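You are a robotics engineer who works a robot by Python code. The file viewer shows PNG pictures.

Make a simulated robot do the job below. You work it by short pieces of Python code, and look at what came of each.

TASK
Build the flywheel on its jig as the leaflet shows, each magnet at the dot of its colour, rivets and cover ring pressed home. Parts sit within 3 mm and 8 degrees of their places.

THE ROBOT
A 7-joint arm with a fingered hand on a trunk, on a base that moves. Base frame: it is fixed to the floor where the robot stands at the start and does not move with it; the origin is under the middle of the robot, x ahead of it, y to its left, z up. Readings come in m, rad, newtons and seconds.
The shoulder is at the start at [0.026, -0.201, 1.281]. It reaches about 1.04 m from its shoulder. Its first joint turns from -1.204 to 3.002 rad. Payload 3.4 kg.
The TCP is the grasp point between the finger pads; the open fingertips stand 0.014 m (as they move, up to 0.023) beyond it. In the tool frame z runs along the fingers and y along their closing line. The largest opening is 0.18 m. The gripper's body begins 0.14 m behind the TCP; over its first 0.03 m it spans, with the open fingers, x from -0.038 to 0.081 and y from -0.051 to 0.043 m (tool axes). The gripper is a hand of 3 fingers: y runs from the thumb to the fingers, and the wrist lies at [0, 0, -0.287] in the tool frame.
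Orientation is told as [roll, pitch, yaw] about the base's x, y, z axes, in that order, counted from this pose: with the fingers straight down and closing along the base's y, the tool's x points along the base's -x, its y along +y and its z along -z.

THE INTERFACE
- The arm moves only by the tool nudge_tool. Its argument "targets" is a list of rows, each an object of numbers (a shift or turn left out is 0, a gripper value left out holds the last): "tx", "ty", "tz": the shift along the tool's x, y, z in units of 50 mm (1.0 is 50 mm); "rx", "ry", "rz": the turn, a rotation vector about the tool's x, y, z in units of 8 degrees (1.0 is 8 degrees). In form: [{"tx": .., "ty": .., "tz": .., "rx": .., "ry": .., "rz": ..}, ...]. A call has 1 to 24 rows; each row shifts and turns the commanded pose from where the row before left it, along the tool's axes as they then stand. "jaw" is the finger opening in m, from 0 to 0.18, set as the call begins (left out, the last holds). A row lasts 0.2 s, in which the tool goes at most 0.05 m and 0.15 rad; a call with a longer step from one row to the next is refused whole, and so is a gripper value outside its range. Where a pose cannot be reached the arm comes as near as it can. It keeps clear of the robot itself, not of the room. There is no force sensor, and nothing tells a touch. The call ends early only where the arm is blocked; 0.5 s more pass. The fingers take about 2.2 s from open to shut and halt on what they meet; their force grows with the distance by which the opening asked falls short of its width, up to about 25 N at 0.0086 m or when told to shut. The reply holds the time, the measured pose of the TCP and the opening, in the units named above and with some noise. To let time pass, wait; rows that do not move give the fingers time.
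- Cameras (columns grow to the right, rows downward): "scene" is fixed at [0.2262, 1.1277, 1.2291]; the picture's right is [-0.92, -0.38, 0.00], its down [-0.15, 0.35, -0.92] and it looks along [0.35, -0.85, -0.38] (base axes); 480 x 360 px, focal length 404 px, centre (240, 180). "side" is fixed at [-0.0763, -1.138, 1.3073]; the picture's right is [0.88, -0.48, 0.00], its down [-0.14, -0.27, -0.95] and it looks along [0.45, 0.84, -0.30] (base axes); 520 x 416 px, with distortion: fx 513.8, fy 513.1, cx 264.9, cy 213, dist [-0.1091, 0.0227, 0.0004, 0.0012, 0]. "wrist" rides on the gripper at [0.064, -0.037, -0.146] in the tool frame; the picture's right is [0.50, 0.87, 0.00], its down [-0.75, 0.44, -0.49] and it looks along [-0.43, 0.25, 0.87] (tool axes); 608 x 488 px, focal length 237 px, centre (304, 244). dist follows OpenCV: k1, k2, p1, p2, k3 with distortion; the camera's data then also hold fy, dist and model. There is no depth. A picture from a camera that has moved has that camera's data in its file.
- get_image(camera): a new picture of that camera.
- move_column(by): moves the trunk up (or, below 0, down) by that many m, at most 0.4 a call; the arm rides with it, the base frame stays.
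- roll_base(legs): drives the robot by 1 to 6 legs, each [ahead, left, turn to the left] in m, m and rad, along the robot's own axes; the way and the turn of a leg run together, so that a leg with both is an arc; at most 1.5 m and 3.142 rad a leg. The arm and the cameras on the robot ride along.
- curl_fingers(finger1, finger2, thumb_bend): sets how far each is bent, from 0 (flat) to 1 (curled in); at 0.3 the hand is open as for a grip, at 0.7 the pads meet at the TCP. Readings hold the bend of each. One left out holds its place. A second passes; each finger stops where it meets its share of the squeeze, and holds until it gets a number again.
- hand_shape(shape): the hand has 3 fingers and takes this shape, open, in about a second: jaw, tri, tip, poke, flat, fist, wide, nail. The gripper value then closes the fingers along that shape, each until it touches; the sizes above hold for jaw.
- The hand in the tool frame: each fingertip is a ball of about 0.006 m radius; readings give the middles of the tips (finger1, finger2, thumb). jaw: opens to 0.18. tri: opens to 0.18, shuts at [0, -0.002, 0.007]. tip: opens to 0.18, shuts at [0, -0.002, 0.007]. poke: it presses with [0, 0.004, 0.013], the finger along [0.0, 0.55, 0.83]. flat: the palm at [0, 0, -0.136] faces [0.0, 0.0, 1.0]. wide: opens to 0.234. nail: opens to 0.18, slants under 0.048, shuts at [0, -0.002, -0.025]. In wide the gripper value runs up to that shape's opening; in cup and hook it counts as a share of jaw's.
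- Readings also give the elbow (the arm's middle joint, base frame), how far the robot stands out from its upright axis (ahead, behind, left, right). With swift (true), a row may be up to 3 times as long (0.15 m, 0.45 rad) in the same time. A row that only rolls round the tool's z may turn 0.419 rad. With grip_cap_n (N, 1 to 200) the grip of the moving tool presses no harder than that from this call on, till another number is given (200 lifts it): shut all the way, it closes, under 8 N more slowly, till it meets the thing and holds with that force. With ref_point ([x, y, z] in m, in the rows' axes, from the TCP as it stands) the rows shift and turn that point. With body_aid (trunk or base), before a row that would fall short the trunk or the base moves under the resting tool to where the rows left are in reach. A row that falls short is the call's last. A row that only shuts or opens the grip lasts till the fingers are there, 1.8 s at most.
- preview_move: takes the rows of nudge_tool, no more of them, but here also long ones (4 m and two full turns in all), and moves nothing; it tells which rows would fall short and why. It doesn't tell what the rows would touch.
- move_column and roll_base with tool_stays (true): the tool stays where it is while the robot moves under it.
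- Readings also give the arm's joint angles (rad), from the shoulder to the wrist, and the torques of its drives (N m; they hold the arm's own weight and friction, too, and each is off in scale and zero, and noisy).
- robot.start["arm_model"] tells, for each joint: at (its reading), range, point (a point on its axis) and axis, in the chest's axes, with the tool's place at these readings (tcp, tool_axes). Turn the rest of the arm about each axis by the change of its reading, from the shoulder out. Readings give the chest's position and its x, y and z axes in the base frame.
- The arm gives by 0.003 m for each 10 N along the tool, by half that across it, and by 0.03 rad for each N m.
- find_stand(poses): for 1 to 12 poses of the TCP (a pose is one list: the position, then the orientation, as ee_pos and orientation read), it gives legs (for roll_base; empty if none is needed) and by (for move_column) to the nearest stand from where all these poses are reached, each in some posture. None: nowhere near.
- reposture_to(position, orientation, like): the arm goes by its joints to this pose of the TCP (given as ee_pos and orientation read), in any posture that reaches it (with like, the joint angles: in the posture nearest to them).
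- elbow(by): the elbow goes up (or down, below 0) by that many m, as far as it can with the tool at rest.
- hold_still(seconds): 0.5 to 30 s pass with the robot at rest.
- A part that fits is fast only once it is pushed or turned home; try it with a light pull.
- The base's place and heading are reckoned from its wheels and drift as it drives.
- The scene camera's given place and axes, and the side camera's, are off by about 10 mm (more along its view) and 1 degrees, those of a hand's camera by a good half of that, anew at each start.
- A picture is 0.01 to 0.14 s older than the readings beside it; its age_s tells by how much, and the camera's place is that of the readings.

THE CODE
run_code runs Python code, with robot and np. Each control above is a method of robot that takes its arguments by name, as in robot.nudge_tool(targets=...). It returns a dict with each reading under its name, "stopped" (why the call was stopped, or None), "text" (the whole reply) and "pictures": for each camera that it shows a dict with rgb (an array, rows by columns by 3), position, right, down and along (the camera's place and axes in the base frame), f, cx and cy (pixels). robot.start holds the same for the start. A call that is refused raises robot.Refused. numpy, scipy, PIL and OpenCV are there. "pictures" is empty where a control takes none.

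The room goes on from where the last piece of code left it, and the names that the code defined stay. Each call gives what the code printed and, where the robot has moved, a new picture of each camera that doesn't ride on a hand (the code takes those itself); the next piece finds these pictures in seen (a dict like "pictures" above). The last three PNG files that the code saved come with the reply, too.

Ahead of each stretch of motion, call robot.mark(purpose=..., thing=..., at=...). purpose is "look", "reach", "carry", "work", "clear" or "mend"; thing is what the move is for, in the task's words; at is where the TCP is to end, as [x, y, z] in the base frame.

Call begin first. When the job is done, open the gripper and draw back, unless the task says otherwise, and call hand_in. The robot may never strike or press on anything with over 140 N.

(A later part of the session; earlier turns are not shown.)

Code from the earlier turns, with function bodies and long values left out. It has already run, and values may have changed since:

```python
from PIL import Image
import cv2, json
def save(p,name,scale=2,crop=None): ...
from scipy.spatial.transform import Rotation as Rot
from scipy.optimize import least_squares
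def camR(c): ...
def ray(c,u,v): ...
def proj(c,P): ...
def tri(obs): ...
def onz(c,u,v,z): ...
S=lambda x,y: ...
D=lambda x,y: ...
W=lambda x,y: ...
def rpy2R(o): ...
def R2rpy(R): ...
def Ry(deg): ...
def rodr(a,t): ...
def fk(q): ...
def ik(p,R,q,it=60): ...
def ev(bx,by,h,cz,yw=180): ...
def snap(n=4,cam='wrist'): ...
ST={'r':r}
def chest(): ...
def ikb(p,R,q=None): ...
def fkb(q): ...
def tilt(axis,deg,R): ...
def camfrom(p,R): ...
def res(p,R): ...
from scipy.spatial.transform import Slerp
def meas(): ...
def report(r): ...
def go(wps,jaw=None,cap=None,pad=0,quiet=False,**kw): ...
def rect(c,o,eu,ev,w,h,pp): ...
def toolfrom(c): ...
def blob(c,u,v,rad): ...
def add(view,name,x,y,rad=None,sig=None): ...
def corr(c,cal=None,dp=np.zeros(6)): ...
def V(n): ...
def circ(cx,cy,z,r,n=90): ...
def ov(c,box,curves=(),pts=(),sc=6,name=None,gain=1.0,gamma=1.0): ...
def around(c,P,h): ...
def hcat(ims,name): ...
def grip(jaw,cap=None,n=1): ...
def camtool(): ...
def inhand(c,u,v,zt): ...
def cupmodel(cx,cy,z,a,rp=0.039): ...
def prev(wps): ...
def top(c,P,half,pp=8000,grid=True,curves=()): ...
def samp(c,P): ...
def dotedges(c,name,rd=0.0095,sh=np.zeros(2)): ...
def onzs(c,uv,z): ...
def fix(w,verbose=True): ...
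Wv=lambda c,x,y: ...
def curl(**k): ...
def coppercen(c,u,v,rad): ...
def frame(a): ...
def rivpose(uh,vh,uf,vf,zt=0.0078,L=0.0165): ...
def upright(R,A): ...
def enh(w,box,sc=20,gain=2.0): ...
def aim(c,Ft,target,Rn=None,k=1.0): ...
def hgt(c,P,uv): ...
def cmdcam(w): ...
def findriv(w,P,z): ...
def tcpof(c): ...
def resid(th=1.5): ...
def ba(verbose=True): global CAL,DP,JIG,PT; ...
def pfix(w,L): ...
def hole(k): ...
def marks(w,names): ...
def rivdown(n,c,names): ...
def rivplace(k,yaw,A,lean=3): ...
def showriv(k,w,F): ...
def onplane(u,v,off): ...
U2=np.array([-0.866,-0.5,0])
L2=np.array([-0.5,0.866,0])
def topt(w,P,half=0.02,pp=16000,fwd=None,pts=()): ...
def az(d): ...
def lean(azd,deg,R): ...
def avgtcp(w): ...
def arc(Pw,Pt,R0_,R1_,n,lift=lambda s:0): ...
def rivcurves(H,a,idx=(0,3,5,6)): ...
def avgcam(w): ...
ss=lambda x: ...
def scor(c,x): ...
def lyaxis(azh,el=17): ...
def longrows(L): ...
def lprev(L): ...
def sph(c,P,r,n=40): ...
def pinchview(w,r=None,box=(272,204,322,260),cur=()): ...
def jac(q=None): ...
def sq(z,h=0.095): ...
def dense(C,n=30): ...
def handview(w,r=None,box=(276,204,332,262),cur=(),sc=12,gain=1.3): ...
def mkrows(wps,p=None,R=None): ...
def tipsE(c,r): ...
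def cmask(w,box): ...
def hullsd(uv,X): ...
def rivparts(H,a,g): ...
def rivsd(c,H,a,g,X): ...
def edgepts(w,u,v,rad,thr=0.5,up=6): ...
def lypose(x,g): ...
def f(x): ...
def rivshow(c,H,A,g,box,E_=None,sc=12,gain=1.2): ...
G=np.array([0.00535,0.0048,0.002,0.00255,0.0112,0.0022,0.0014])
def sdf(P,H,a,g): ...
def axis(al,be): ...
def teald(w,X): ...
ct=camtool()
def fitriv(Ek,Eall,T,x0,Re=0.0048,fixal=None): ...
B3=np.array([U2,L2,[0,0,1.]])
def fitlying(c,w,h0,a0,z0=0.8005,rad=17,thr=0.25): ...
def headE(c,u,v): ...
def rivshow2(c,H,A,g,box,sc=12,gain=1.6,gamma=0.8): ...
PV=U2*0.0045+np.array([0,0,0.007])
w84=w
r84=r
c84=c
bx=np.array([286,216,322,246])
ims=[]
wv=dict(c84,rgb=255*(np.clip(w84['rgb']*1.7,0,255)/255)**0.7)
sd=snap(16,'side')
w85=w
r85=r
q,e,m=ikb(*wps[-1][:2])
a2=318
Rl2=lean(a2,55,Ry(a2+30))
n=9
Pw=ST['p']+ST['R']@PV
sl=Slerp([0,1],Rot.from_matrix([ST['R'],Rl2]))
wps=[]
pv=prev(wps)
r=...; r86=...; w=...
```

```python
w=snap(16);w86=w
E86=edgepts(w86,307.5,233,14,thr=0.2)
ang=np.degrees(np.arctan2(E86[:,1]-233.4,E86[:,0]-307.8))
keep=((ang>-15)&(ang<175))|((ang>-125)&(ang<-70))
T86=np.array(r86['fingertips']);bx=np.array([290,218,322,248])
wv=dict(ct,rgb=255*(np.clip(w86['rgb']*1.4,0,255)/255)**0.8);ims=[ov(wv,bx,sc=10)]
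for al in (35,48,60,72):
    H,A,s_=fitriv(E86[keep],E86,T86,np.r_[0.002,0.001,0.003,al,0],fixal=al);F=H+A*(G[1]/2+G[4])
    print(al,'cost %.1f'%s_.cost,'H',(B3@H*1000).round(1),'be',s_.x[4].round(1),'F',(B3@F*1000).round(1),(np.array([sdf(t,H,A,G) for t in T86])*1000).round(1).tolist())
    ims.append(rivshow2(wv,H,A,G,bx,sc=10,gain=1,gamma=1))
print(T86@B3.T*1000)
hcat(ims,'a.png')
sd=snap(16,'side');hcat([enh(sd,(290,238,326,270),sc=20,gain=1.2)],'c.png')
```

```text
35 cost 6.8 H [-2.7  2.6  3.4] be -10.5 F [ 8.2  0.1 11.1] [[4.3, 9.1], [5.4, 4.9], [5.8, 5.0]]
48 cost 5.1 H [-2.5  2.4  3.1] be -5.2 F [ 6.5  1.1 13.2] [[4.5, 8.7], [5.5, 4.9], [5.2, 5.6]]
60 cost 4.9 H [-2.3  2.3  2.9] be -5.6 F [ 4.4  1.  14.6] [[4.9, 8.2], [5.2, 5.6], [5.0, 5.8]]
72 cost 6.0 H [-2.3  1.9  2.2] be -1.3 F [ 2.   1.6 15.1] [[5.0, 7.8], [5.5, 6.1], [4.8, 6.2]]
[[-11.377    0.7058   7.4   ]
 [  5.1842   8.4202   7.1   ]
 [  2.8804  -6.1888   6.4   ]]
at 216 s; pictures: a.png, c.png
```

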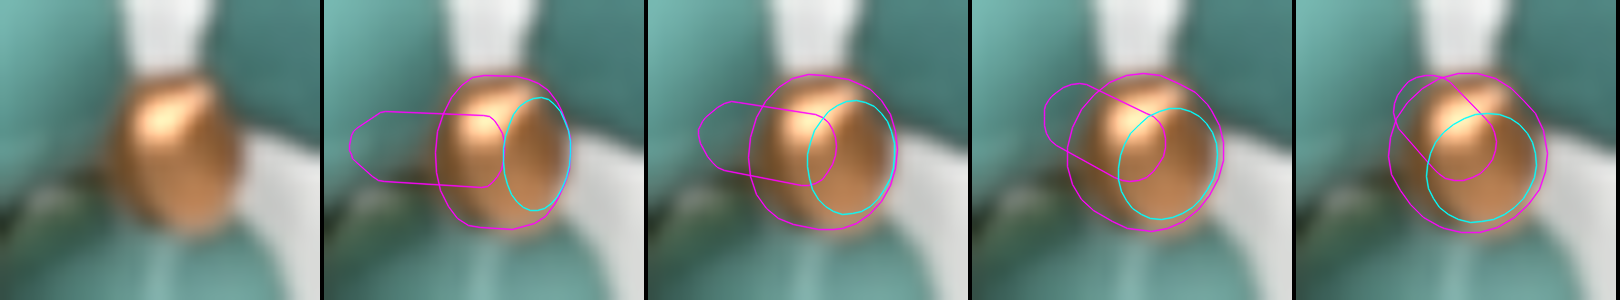

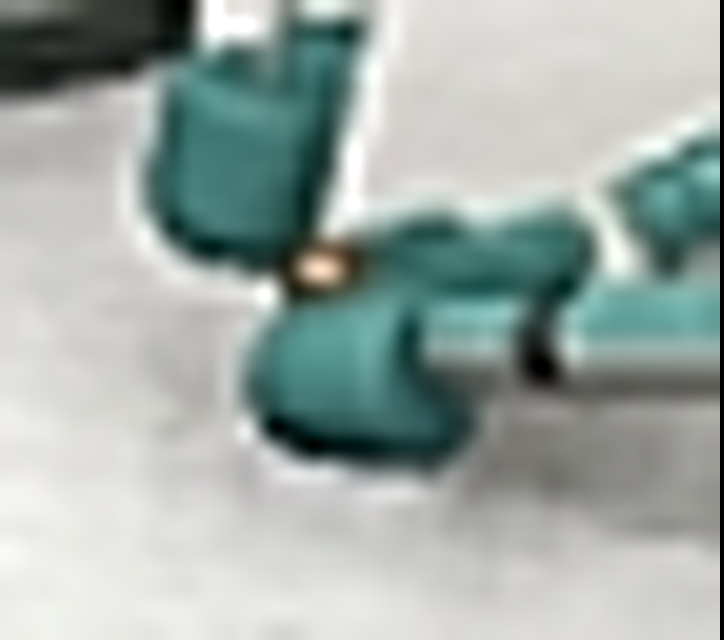

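```python
Rl3=lean(a2,16,Ry(a2+30));n=7
Pw=ST['p']+ST['R']@PV;P1=np.array([0.585,-0.075,0.8125]);sl=Slerp([0,1],Rot.from_matrix([ST['R'],Rl3]));wps=[]
for i in range(1,n+1):
    R=sl(i/n).as_matrix();wps.append((Pw+(P1-Pw)*i/n+[0,0,0.008*np.sin(np.pi*i/(n+0.3))**0.7]-R@PV,R,0.05))
wps.append((P1-Rl3@PV,Rl3,0.003))
robot.mark(purpose='mend',thing='rivet',at=[float(x) for x in P1-Rl3@PV-[0,0,0.004]])
pv=prev(wps);print(len(mkrows(wps)[0]),pv)
if pv.startswith('every'):
    r=go(wps,pad=1);print(r['fingertips'],r['bend'],r['joint torques'])
    w=snap(12);w87=w;r87=r;c=fix(w);c87=c;print(avgtcp(w))
    for t in np.array(r['fingertips']): print(c['tcp']+c['Rt']@t)
    hcat([enh(w86,(276,204,332,262),sc=12,gain=1.3),enh(w87,(276,204,332,262),sc=12,gain=1.3)],'a.png')
```

```text
8 every row is in reach
fingertips at the last pose, as now bent (base frame): [[0.573, -0.067, 0.817], [0.591, -0.071, 0.812], [0.58, -0.081, 0.813]]
t 218.1 pos [ 0.5834 -0.0747  0.8193] err mm [ 0.2 -1.3 -1.2] rot err deg [-0.42  0.02  0.11] w 0.0075 q [-0.45  1.98 -1.06  1.78 -0.03  0.42  1.12] stopped None
[[0.0095, 0.0063, 0.0074], [-0.0083, 0.0049, 0.0067], [0.0006, -0.0068, 0.0064]] [0.68, 0.69, 0.69] [4.12, 18.28, 1.57, -0.26, 0.05, 0.39, 0.0]
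fix {'dYn': 24, 'dWn': 48} dp [-0.3 -0.4 -0.1 -1.4  0.5  0.3] rd 0.0089 rms 0.18 tcp [ 0.5842 -0.0758  0.82  ]
[ 0.584  -0.0749  0.8198]
[ 0.575  -0.0666  0.816 ]
[ 0.5918 -0.0714  0.8122]
[ 0.5808 -0.0811  0.8131]
at 218 s; pictures: scene, side, a.png
```

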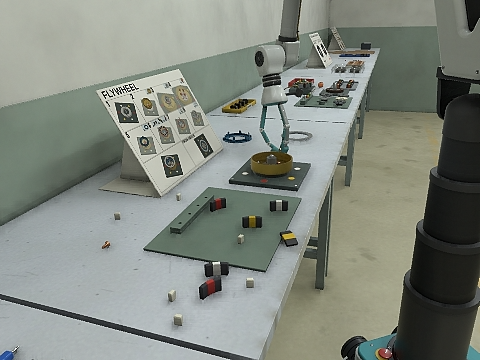

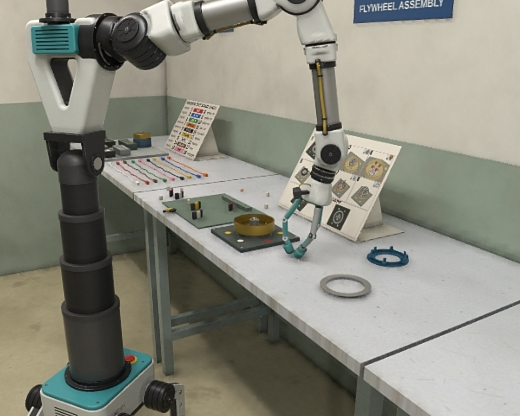

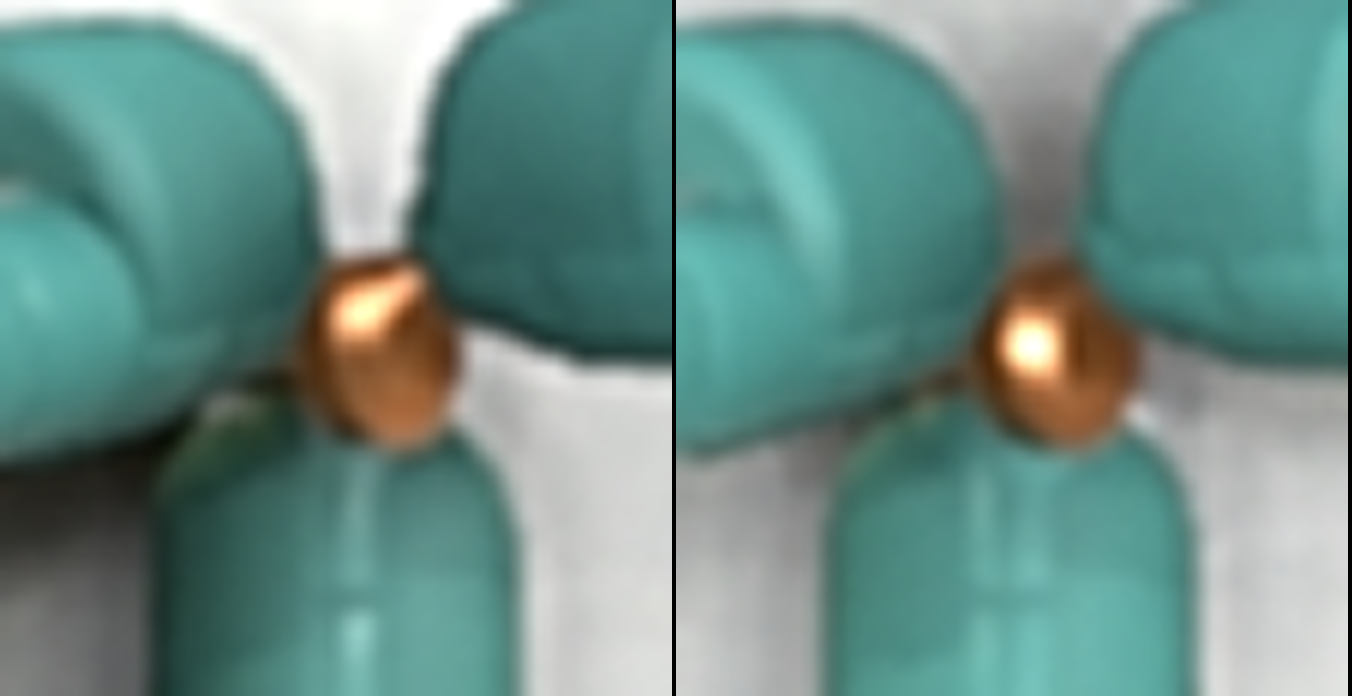

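```python
a2=312;Rl2=lean(a2,50,Ry(a2+30));n=7
Pw=ST['p']+ST['R']@PV;P1=np.array([0.562,-0.06,0.8115]);sl=Slerp([0,1],Rot.from_matrix([ST['R'],Rl2]));wps=[]
for i in range(1,n+1):
    R=sl(i/n).as_matrix();wps.append((Pw+(P1-Pw)*i/n+[0,0,0.004*np.sin(np.pi*i/(n+0.5))**0.7]-R@PV,R,0.05))
wps.append((P1-Rl2@PV,Rl2,0.003))
robot.mark(purpose='mend',thing='rivet',at=[float(x) for x in P1-Rl2@PV-[0,0,0.004]])
r=go(wps,pad=1);print(r['fingertips'],r['bend'],r['joint torques'])
w=snap(12);w88=w;r88=r;c=fix(w);c88=c;print(avgtcp(w))
for t in np.array(r['fingertips']): print(c['tcp']+c['Rt']@t)
hcat([enh(w87,(276,204,332,262),sc=12,gain=1.3),enh(w88,(276,204,332,262),sc=12,gain=1.3)],'a.png')
```

```text
t 220.1 pos [ 0.5649 -0.0627  0.8193] err mm [ 1.2 -0.9 -0.1] rot err deg [-0.09  0.1  -0.2 ] w 0.0075 q [-0.57  1.51 -0.69  1.09 -0.27  1.34  1.3 ] stopped None
[[0.0095, 0.0063, 0.0074], [-0.0083, 0.0049, 0.0067], [0.0006, -0.0068, 0.0064]] [0.68, 0.69, 0.69] [2.16, 19.48, 3.94, -1.74, 0.43, 0.75, -0.04]
fix {'dYf': 39, 'dWn': 48} dp [-0.6 -0.1  0.5 -2.1  0.9  0.2] rd 0.0090 rms 0.25 tcp [ 0.5638 -0.0631  0.818 ]
[ 0.5647 -0.0627  0.8185]
[ 0.5557 -0.053   0.8219]
[ 0.5687 -0.056   0.81  ]
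[ 0.5572 -0.065   0.8117]
at 220 s; pictures: scene, side, a.png
```

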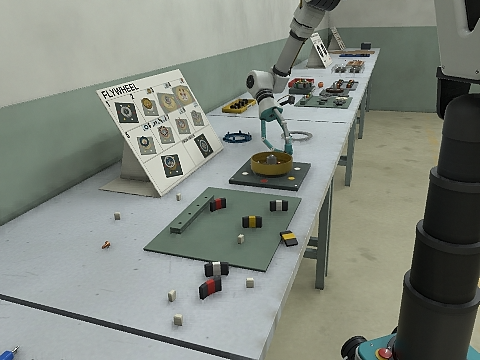

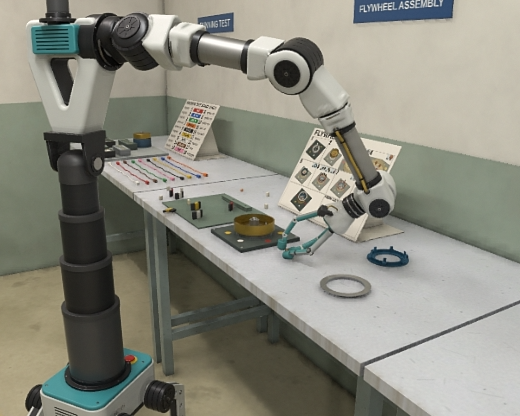

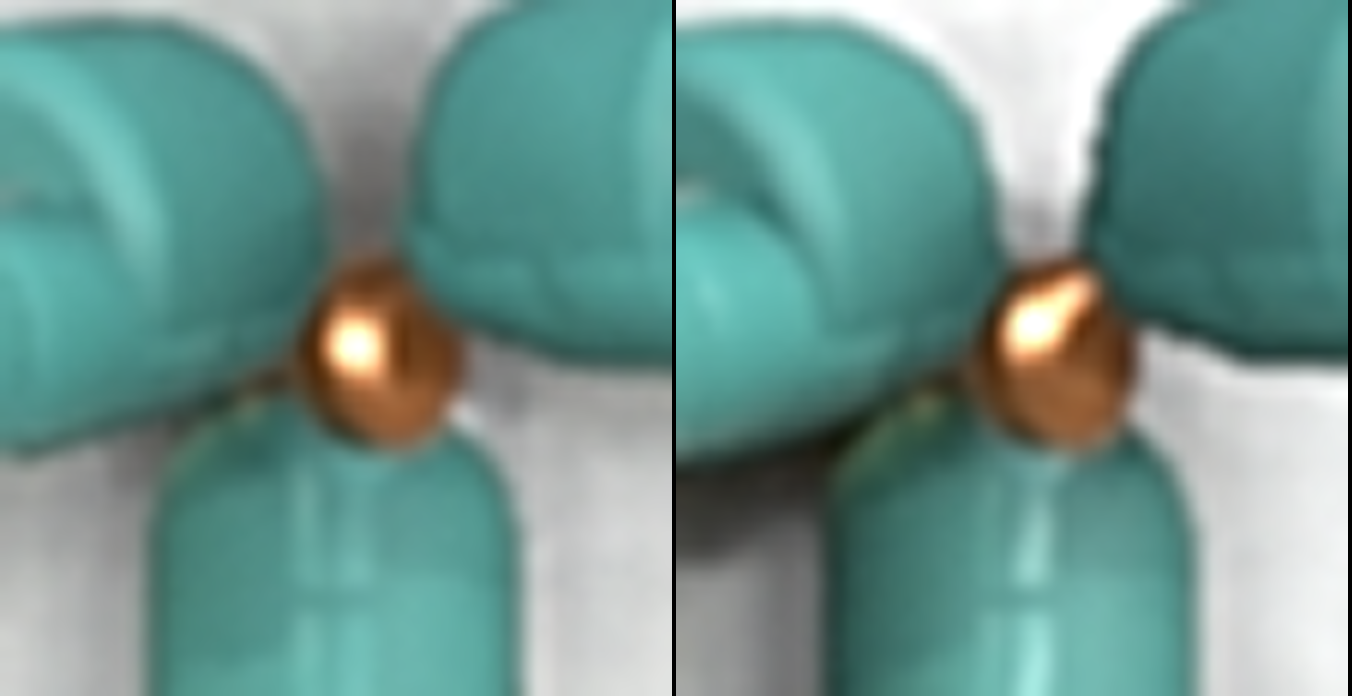

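```python
r=go([(ST['p']+[0,0,-0.003],None,0.0015)],quiet=True);print(r['ee_pos'],r['joint torques'])
r=curl(finger2=0.687,thumb_bend=0.689);print(r['joint torques'])
w=snap(12);w89=w;r89=r;c=fix(w);c89=c;print(avgtcp(w))
for t in np.array(r['fingertips']): print(c['tcp']+c['Rt']@t)
hcat([handview(w89,r89),enh(w89,(276,204,332,262),sc=12,gain=1.5)],'a.png')
```

```text
[0.5641, -0.064, 0.8153] [1.32, 19.93, 3.73, -1.1, 0.64, 0.64, -0.09]
t 222.8 pos [ 0.5641 -0.064   0.8158] err mm [ 0.4 -2.2 -0.6] rot err deg [-0.24 -0.05 -0.09] w 0.0041 q [-0.56  1.5  -0.69  1.08 -0.28  1.34  1.3 ] stopped None
tips [[0.0095, 0.0063, 0.0074], [-0.0101, 0.0051, 0.0063], [0.0001, -0.0109, 0.0066]] [0.68, 0.68, 0.68]
[1.99, 19.22, 3.5, -1.12, 0.34, 0.39, -0.06]
fix {'dYf': 36, 'dWn': 48} dp [-0.   0.3  0.4 -1.5 -1.1  0.1] rd 0.0091 rms 0.23 tcp [ 0.5632 -0.0629  0.816 ]
[ 0.5636 -0.0635  0.8158]
[ 0.5551 -0.0527  0.8199]
[ 0.5697 -0.056   0.8071]
[ 0.555  -0.068   0.8077]
at 223 s; pictures: scene, side, a.png
```

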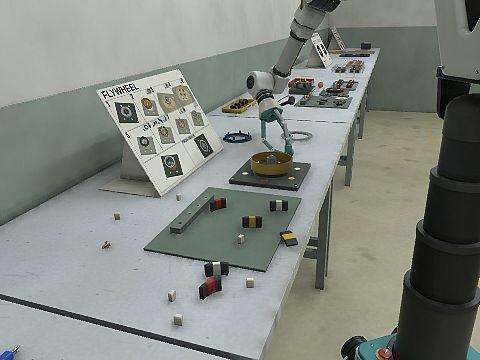

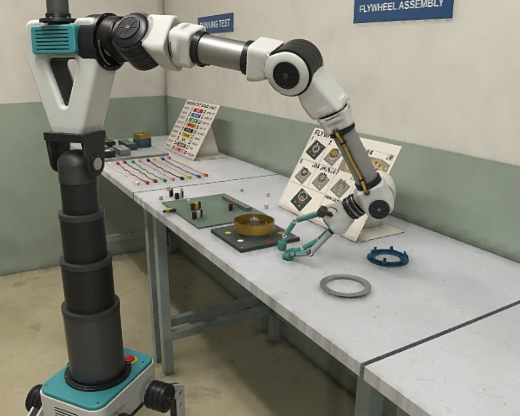

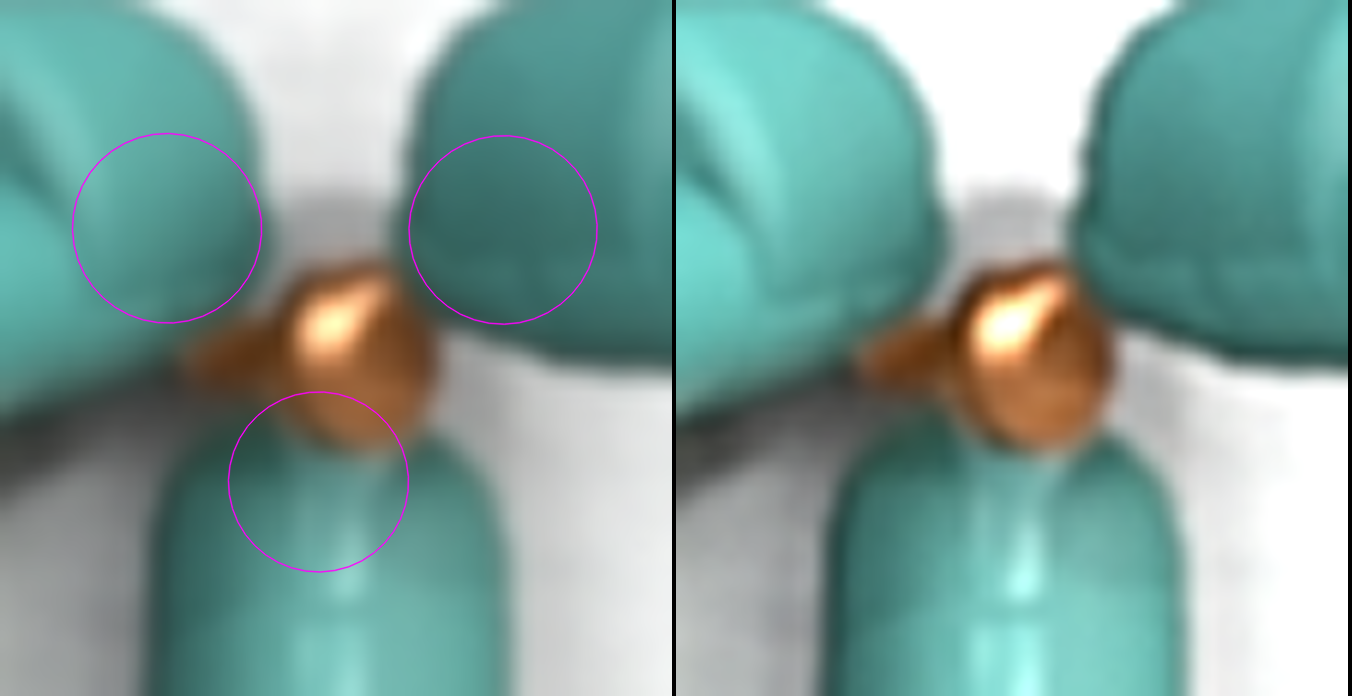

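```python
def fitstand(c,w,r,u,v,skip=None,z0=0.8008,thr=0.2,show=True):
    Ep=edgepts(w,u,v,16,thr=thr)
    if skip is not None: Ep=Ep[~skip(Ep)]
    def pose(x):
        A=-np.array([np.tan(np.radians(x[2]))*az(a2)[k]+np.tan(np.radians(x[3]))*az(a2+90)[k]+(k==2) for k in range(3)]);A/=np.linalg.norm(A)
        F=np.array([x[0],x[1],z0+x[4]+G[6]*np.sqrt(1-A[2]**2)]);return F-A*(G[1]/2+G[4]),A,F
    F0=onz(c,u-7,v,z0)
    s=least_squares(lambda x:np.r_[rivsd(c,*pose(x)[:2],G,Ep)/0.5*np.sqrt(20/len(Ep)),x[4]/0.0005],[F0[0],F0[1],0,0,0],x_scale=[0.001,0.001,5,5,0.001],loss='soft_l1')
    H,A,F=pose(s.x);TT=np.array([c['tcp']+c['Rt']@t for t in np.array(r['fingertips'])])
    print('tilt to pair side %.1f, sideways %.1f, dz %.1f'%(s.x[2],s.x[3],s.x[4]*1000),'cost %.1f'%s.cost,'foot',F)
    print('tips rel foot (x,y,h)',(((TT-F)@np.array([az(a2),az(a2+90),[0,0,1]]).T)*1000).round(1).tolist(),'dist',(np.array([sdf(t,H,A,G) for t in TT])*1000).round(1).tolist())
    return H,A,F,Ep
sk=lambda E_:((E_[:,0]<299)&(E_[:,1]<233))|((E_[:,0]>309)&(E_[:,1]<231.5))
H,A,F,Ep=fitstand(c89,w89,r89,301,233,sk)
wv=dict(c89,rgb=255*(np.clip(w89['rgb']*1.4,0,255)/255)**0.8);bx=np.array([284,216,320,248])
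hcat([rivshow(wv,H,A,G,bx,Ep,sc=16,gain=1),rivshow2(wv,H,A,G,bx,sc=16,gain=1,gamma=1)],'a.png')
```

```text
tilt to pair side -5.0, sideways 4.5, dz 0.1 cost 3.2 foot [ 0.5624 -0.0605  0.8011]
tips rel foot (x,y,h) [[-10.7, -0.2, 18.8], [1.5, 8.4, 6.0], [0.7, -10.5, 6.6]] dist [[5.7, 10.7], [5.5, 5.6], [8.0, 8.5]]
at 223 s; pictures: a.png
```

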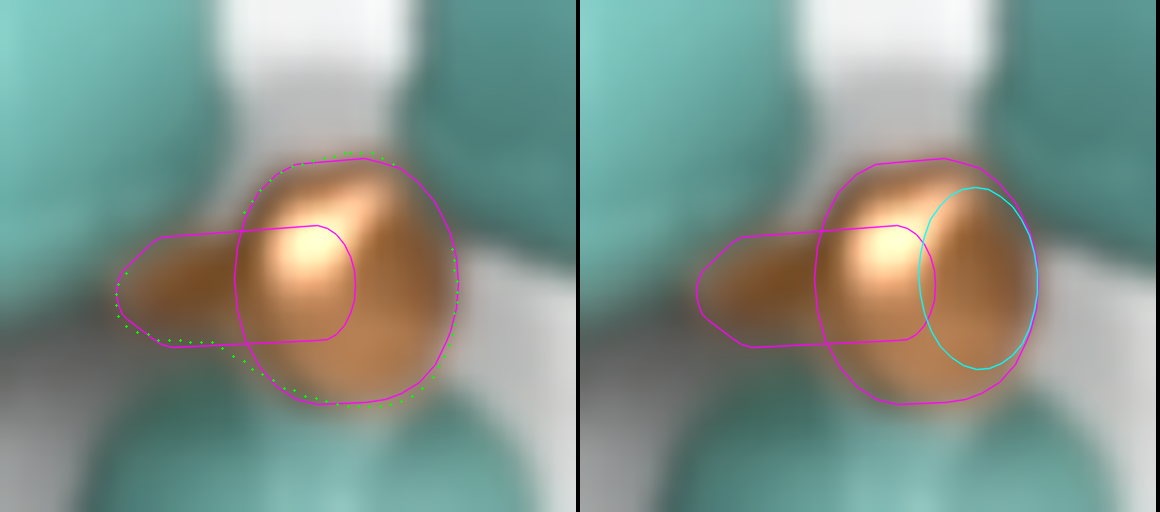

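```python
X=az(a2);Y=az(a2+90)
r=go([(ST['p']+X*0.0017-Y*0.0014+[0,0,0.0004],None,0.0008)],pad=1);print(r['joint torques'],r['fingertips'])
w=snap(12);w90=w;r90=r;c=fix(w);c90=c;print(avgtcp(w))
H,A,F,Ep=fitstand(c,w,r,301,233,sk)
wv=dict(c,rgb=255*(np.clip(w['rgb']*1.4,0,255)/255)**0.8);bx=np.array([280,212,324,252])
hcat([rivshow(wv,H,A,G,bx,Ep,sc=16,gain=1),enh(w,bx,sc=16,gain=1.5)],'a.png')
```

```text
t 223.7 pos [ 0.5627 -0.066   0.8176] err mm [-1.  -2.   0.8] rot err deg [-0.24 -0.05 -0.09] w 0.0037 q [-0.57  1.51 -0.69  1.08 -0.27  1.35  1.3 ] stopped None
[2.19, 19.38, 4.12, -1.48, 0.46, 0.77, 0.05] [[0.0095, 0.0063, 0.0074], [-0.0107, 0.0057, 0.0074], [-0.0002, -0.0097, 0.0078]]
fix {'dYf': 37, 'dWn': 48} dp [-1.7  0.5  0.5 -1.7  2.1  0.6] rd 0.0091 rms 0.27 tcp [ 0.5637 -0.0658  0.8165]
[ 0.5642 -0.0661  0.8169]
tilt to pair side -2.8, sideways 0.0, dz 0.1 cost 2.8 foot [ 0.5632 -0.0625  0.801 ]
tips rel foot (x,y,h) [[-10.2, -1.1, 19.5], [1.3, 8.4, 5.8], [0.1, -10.2, 6.7]] dist [[6.0, 11.0], [6.3, 6.0], [6.6, 7.6]]
at 224 s; pictures: scene, side, a.png
```

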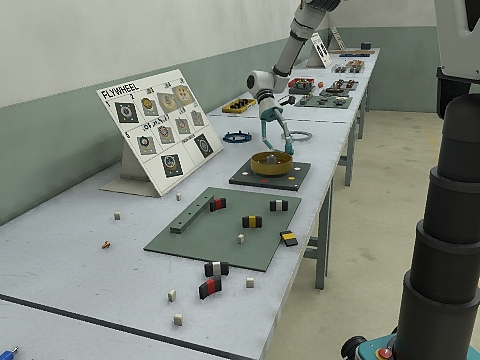

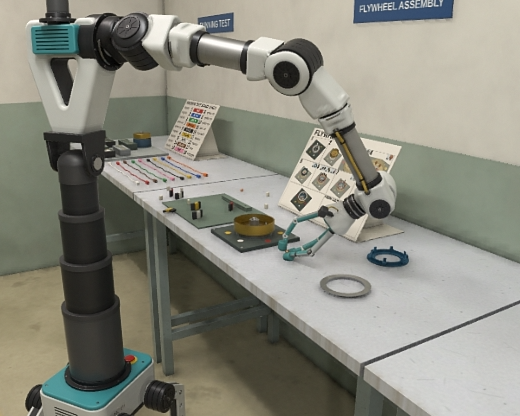

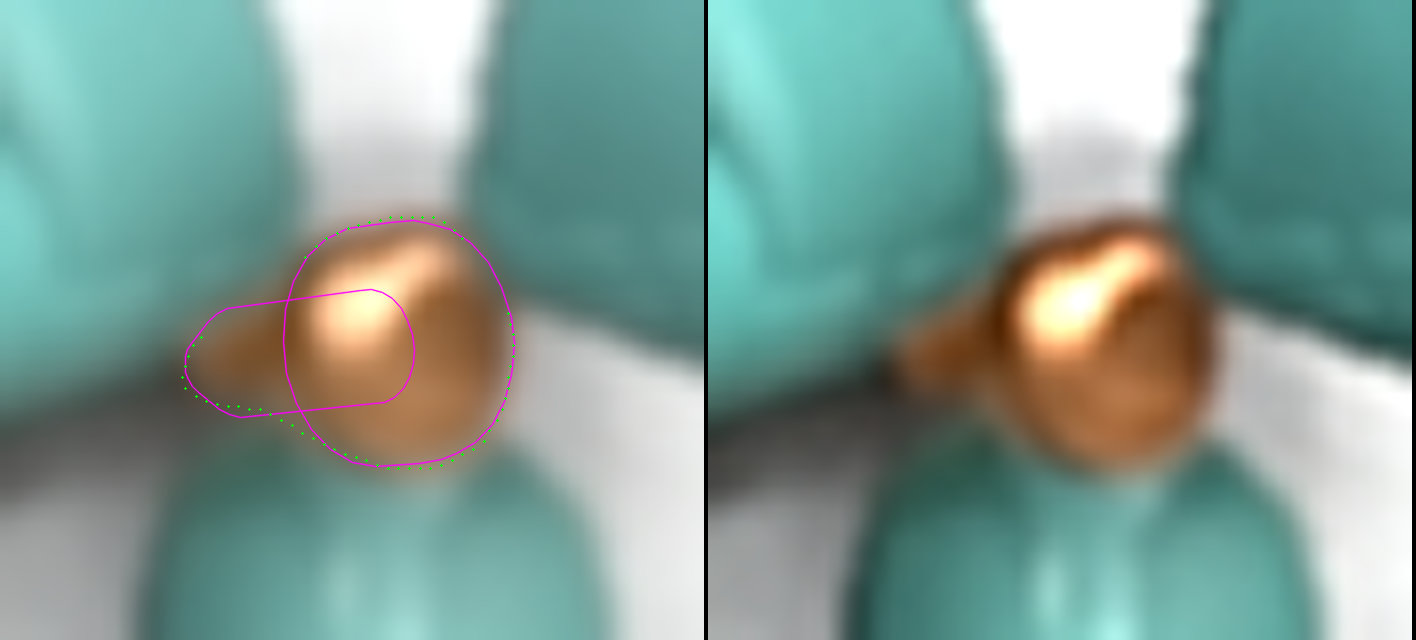

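```python
r=curl(finger1=0.638,finger2=0.681,thumb_bend=0.683);print(r['joint torques'])
w=snap(12);w91=w;r91=r;c=fix(w);c91=c;print(avgtcp(w))
sk2=lambda E_:((E_[:,0]<296)&(E_[:,1]<231))
H,A,F,Ep=fitstand(c,w,r,301,233,sk2)
wv=dict(c,rgb=255*(np.clip(w['rgb']*1.4,0,255)/255)**0.8);bx=np.array([280,212,324,252])
hcat([rivshow(wv,H,A,G,bx,Ep,sc=16,gain=1),enh(w,bx,sc=16,gain=1.5)],'a.png')
```

```text
t 225.1 pos [ 0.5628 -0.0658  0.8176] err mm [-0.9 -1.8  0.8] rot err deg [-0.24 -0.05 -0.09] w 0.013 q [-0.57  1.51 -0.69  1.08 -0.28  1.35  1.3 ] stopped None
tips [[0.018, 0.0095, 0.0066], [-0.0102, 0.0059, 0.0074], [-0.0001, -0.0108, 0.0071]] [0.64, 0.68, 0.68]
[1.63, 19.95, 3.83, -1.47, 0.57, 0.76, -0.05]
fix {'dR0': 21, 'dYf': 36, 'dWn': 48} dp [-1.4  0.6  0.6 -2.1  2.7  1.6] rd 0.0091 rms 0.27 tcp [ 0.5638 -0.0655  0.8164]
[ 0.5642 -0.0658  0.8168]
tilt to pair side 2.0, sideways -2.2, dz 0.4 cost 6.1 foot [ 0.5638 -0.064   0.8013]
tips rel foot (x,y,h) [[-17.0, -1.7, 26.4], [-0.8, 9.2, 5.8], [-0.8, -10.3, 6.4]] dist [[16.5, 21.3], [7.1, 6.9], [6.5, 7.6]]
at 225 s; pictures: scene, side, a.png
```

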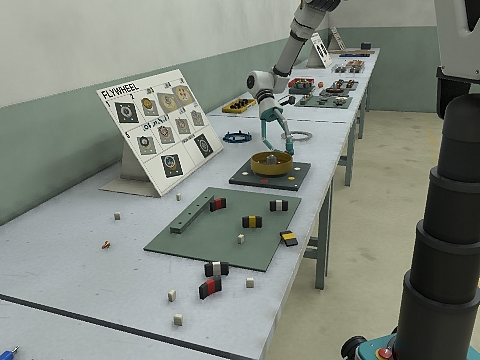

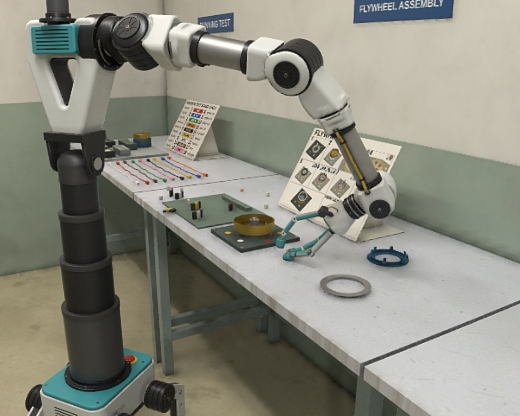

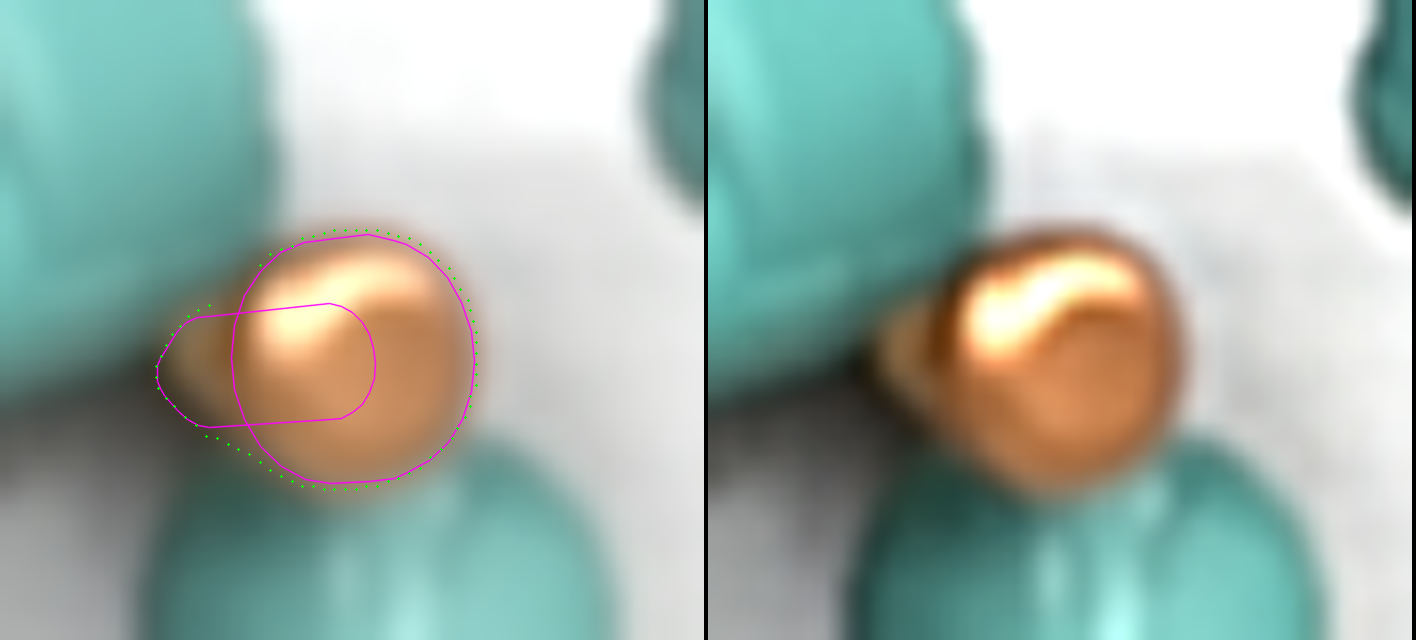

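```python
w91b=snap(24);bx=np.array([284,218,318,248])
def chroma(w):
    im=w['rgb'].astype(np.float32);k=(im[...,0]-im[...,1]);return np.clip(np.dstack([k*5+100]*3),0,255)
ims=[]
for w in (w89,w90,w91b):
    ims.append(np.vstack([ov(dict(w,rgb=255*(np.clip(w['rgb']*2.2,0,255)/255)**0.7),bx,sc=14),ov(dict(w,rgb=chroma(w)),bx,sc=14)]))
hcat(ims,'a.png')
for c_,u,v in [(c90,305.0,233.5),(c91,302.2,234.5)]:
    H=onz(c_,u,v,0.8008+0.0136);print(H,(np.array([c_['tcp']+c_['Rt']@t for t in np.array(r91['fingertips'])])-H)@np.array([X,Y,[0,0,1]]).T*1000, proj(c_,H-[0,0,0.0136]),proj(c_,H-[0,0,0.0136]+Y*0.0014))
```

```text
[ 0.5628 -0.0625  0.8144] [[-15.0483  -2.2677  13.4061]
 [  1.2267   8.5929  -7.2287]
 [  1.1674 -10.9142  -6.6552]] [[292.871  234.3562]] [[293.8517 235.7937]]
[ 0.5637 -0.0648  0.8144] [[-17.5647  -1.0946  13.3348]
 [ -1.3105   9.7722  -7.3131]
 [ -1.348   -9.7334  -6.7264]] [[290.1153 235.3084]] [[291.1149 236.7588]]
at 225 s; pictures: a.png
```

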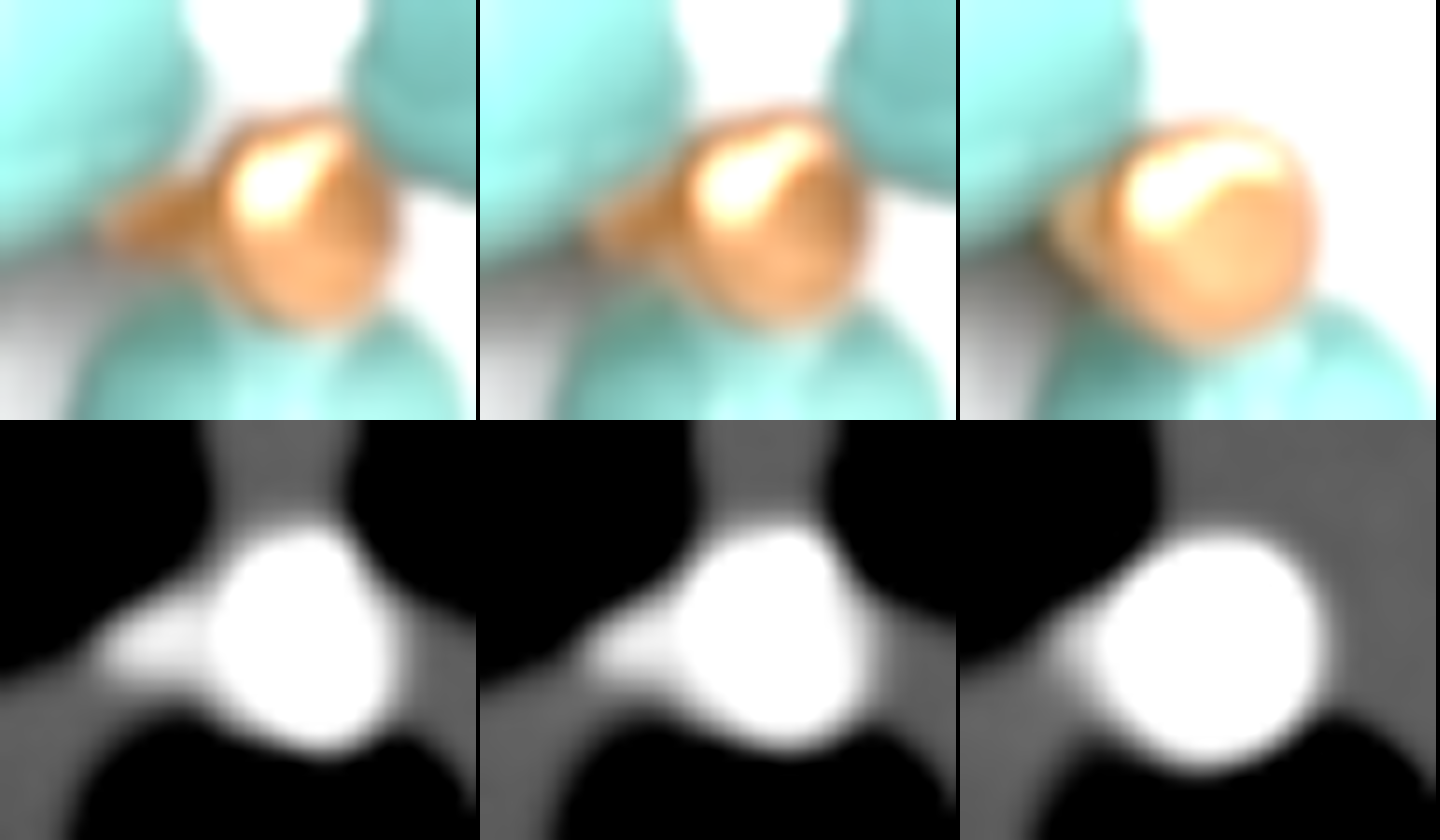

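```python
PV=U2*0.0056+np.array([0,0,0.0072]);Pw=ST['p']+ST['R']@PV;Rl4=lean(a2,40,Ry(a2+30));n=5
wps=[(p-X*0.0015*(i+1)/n+[0,0,0.0003],R,0.05) for i,(p,R) in enumerate(arc(Pw,PV,ST['R'],Rl4,n))]
r=go(wps,pad=1);print(r['joint torques'],r['fingertips'])
w=snap(20);w92=w;r92=r;c=fix(w);c92=c;print(avgtcp(w))
for t in np.array(r['fingertips']): print(c['tcp']+c['Rt']@t)
bx=np.array([280,212,324,252])
hcat([enh(w,bx,sc=16,gain=1.5),ov(dict(w,rgb=chroma(w)),bx,sc=16)],'a.png')
```

```text
t 227.0 pos [ 0.561  -0.0641  0.8181] err mm [-0.7 -2.4  0.8] rot err deg [ 0.04  0.03 -0.09] w 0.0146 q [-0.65  1.77 -0.87  1.41  0.03  1.01  1.12] stopped None
[3.04, 17.56, 1.95, -1.36, 0.19, 0.75, 0.01] [[0.0193, 0.011, 0.0085], [-0.0102, 0.0059, 0.0074], [-0.0001, -0.0108, 0.0071]]
fix {'dR0': 18, 'dYf': 48, 'dYn': 18, 'dWn': 48} dp [ 0.4  0.2  2.3 -2.3  3.1  0.5] rd 0.0090 rms 0.25 tcp [ 0.5617 -0.063   0.8179]
[ 0.5614 -0.0635  0.817 ]
[ 0.5466 -0.0464  0.8257]
[ 0.5691 -0.056   0.8084]
[ 0.5546 -0.069   0.809 ]
at 227 s; pictures: scene, side, a.png
```

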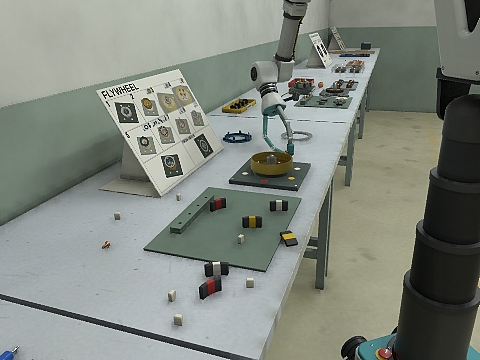

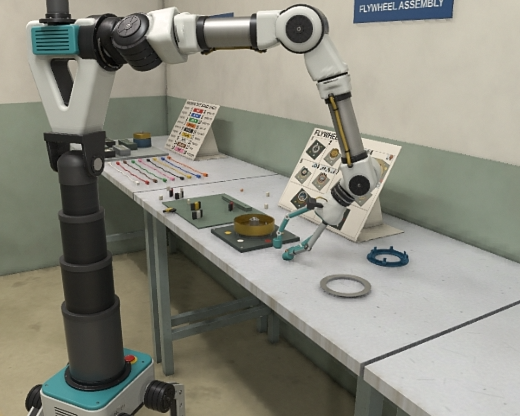

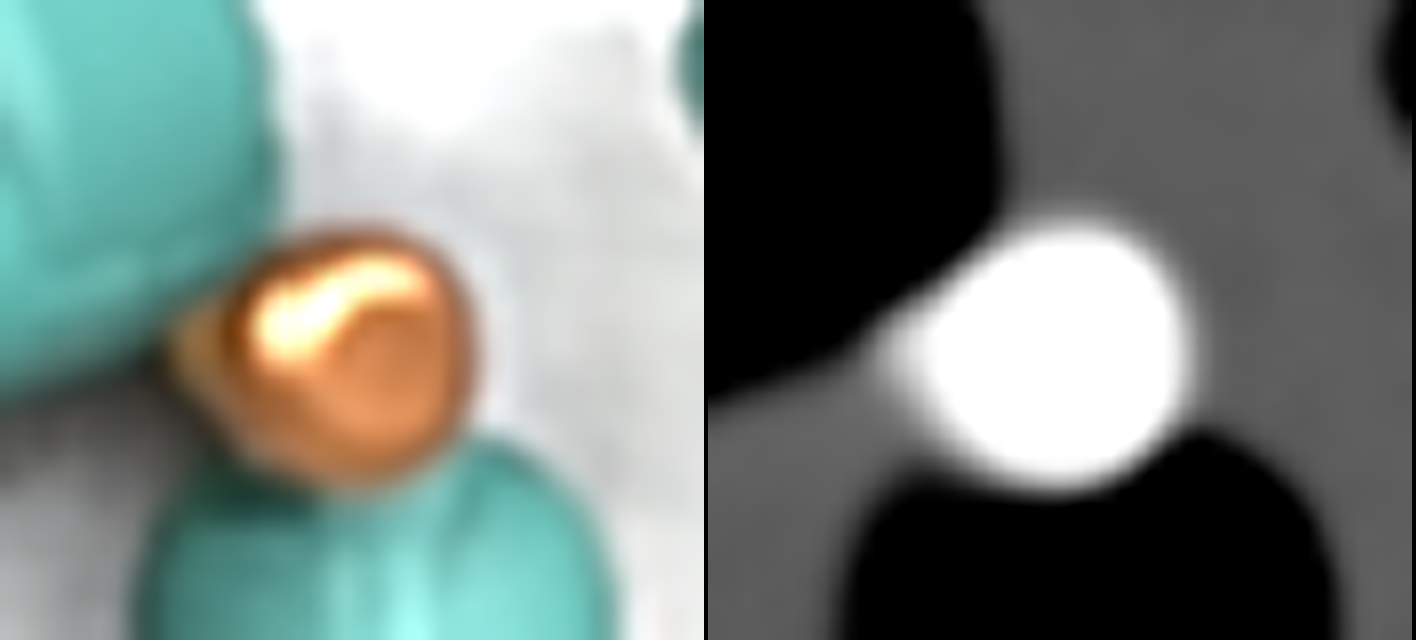

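```python
import inspect
w=snap(6);r=ST['r']
save(w,'w.png',2)
im=handview(w,r);Image.fromarray(np.asarray(im).astype(np.uint8)).save('h.png')
s=snap(4,'side');s2=snap(4,'scene')
Image.fromarray(np.hstack([cv2.resize(s['rgb'].astype(np.uint8),(1040,832)),cv2.resize(s2['rgb'].astype(np.uint8),(1109,832))])).save('s.png')
print(a2)
```

```text
312
at 227 s; pictures: w.png, h.png
```

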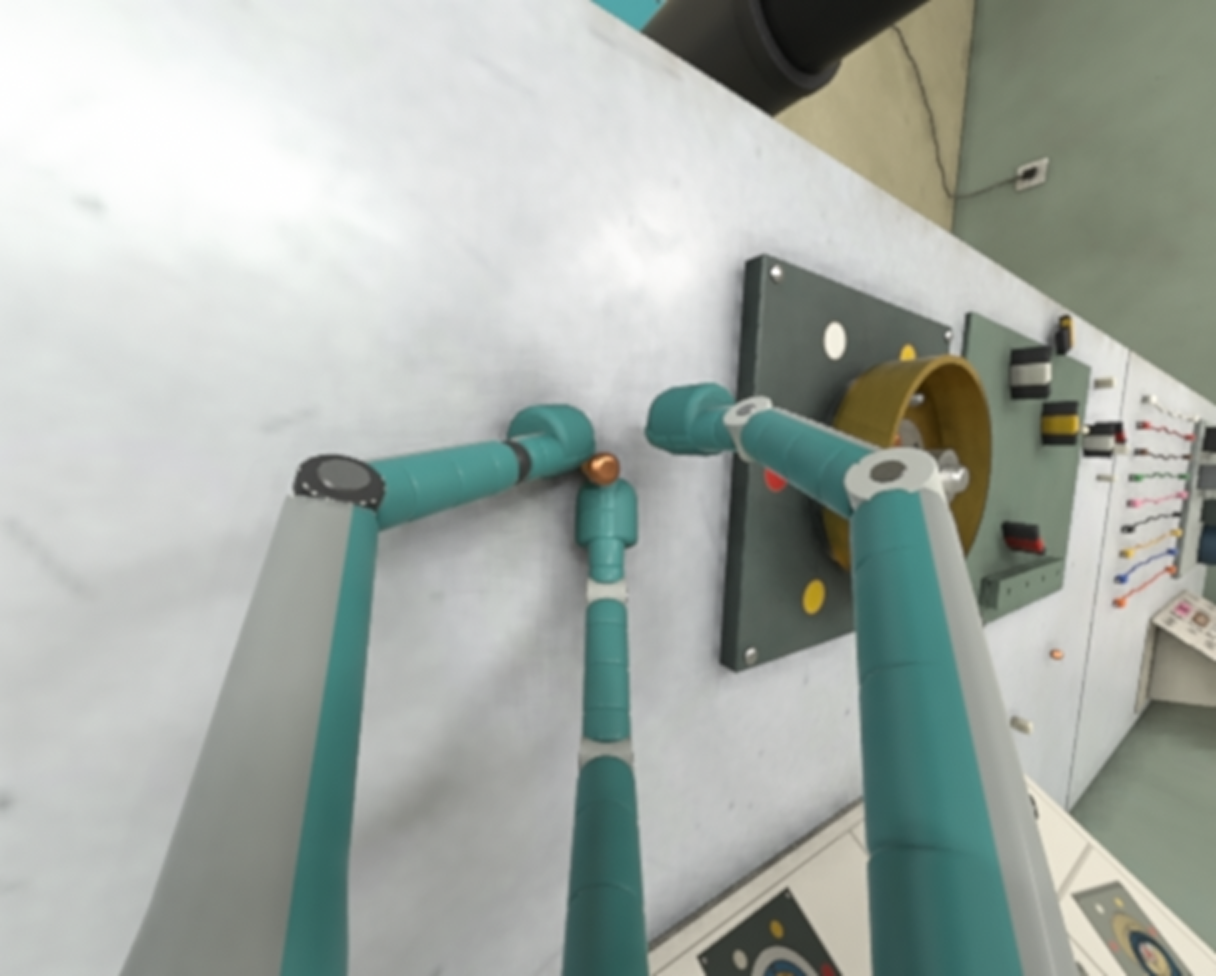

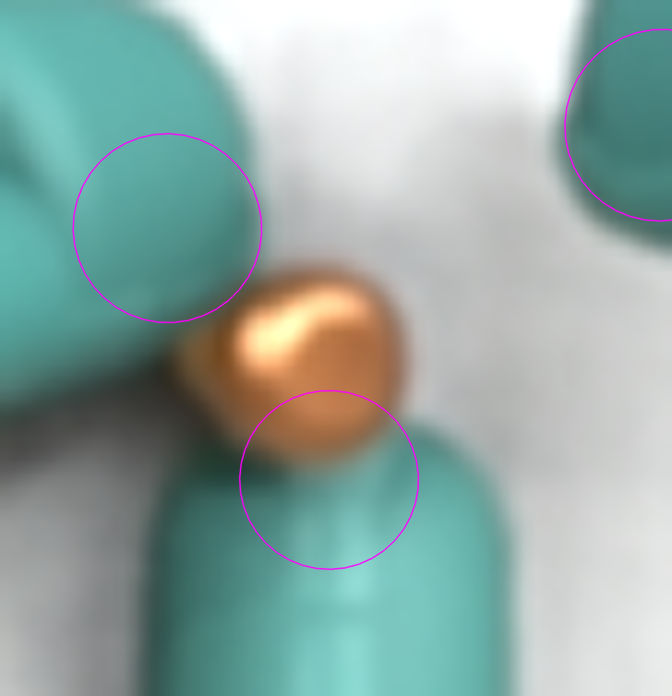

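```python
X=az(a2);Y=az(a2+90);Z=np.array([0,0,1.]);BX=np.array([X,Y,Z])
c=fix(w)
print('meas',r['ee_pos'],'corr',tcpof(corr(w)),'c92',c92['tcp'])
def headpx(w,u0=302,v0=234,rad=14,thr=0.25):
    Ep=edgepts(w,u0,v0,rad,thr=thr);return Ep
TT=np.array([c['tcp']+c['Rt']@t for t in np.array(r['fingertips'])]);print('tips',TT)
for zh in (0.8141,0.8148,0.8155):
    H=onz(c,302.2,234.5,zh);print(zh,H,(((TT-H)@BX.T)*1000).round(1).tolist(),'tool',(c['Rt'].T@(H-c['tcp'])*1000).round(1))
H,A,F,Ep=fitstand(c,w,r,300,234,skip=lambda E:(E[:,0]<297)&(E[:,1]<232.5))
Image.fromarray(rivshow2(c,H,A,G,np.array([280,214,324,254]),sc=16)).save('a.png')
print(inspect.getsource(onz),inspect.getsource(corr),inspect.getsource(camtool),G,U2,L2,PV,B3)
```

```text
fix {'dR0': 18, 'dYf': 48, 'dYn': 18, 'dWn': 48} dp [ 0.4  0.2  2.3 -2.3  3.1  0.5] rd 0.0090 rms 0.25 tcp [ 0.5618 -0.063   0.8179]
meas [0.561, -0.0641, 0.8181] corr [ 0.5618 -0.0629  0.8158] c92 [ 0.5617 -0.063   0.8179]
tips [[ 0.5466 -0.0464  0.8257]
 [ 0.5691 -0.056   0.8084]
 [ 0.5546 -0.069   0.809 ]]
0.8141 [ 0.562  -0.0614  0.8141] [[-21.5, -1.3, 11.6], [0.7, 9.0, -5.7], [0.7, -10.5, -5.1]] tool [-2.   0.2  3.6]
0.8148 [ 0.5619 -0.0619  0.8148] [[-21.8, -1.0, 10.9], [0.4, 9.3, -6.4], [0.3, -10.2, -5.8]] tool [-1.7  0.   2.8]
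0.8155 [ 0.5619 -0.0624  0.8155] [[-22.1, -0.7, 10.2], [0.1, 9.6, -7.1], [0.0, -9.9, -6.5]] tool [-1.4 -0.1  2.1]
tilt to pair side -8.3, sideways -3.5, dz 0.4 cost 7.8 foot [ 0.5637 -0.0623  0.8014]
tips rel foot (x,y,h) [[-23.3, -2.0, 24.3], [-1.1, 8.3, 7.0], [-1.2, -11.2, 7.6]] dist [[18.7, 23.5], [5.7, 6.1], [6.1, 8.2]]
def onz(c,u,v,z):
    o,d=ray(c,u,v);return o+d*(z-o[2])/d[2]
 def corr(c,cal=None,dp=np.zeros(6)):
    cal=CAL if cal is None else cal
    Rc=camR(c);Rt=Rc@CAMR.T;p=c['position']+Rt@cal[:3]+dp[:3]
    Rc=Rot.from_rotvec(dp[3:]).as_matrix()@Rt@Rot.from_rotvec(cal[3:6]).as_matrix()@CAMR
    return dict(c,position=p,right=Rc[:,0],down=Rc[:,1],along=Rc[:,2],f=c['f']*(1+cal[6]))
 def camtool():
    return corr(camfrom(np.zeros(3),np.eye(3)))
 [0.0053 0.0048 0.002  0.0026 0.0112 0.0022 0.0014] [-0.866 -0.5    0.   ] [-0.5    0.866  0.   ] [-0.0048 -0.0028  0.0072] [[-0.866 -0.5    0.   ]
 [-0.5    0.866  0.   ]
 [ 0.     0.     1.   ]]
at 227 s; pictures: a.png
```

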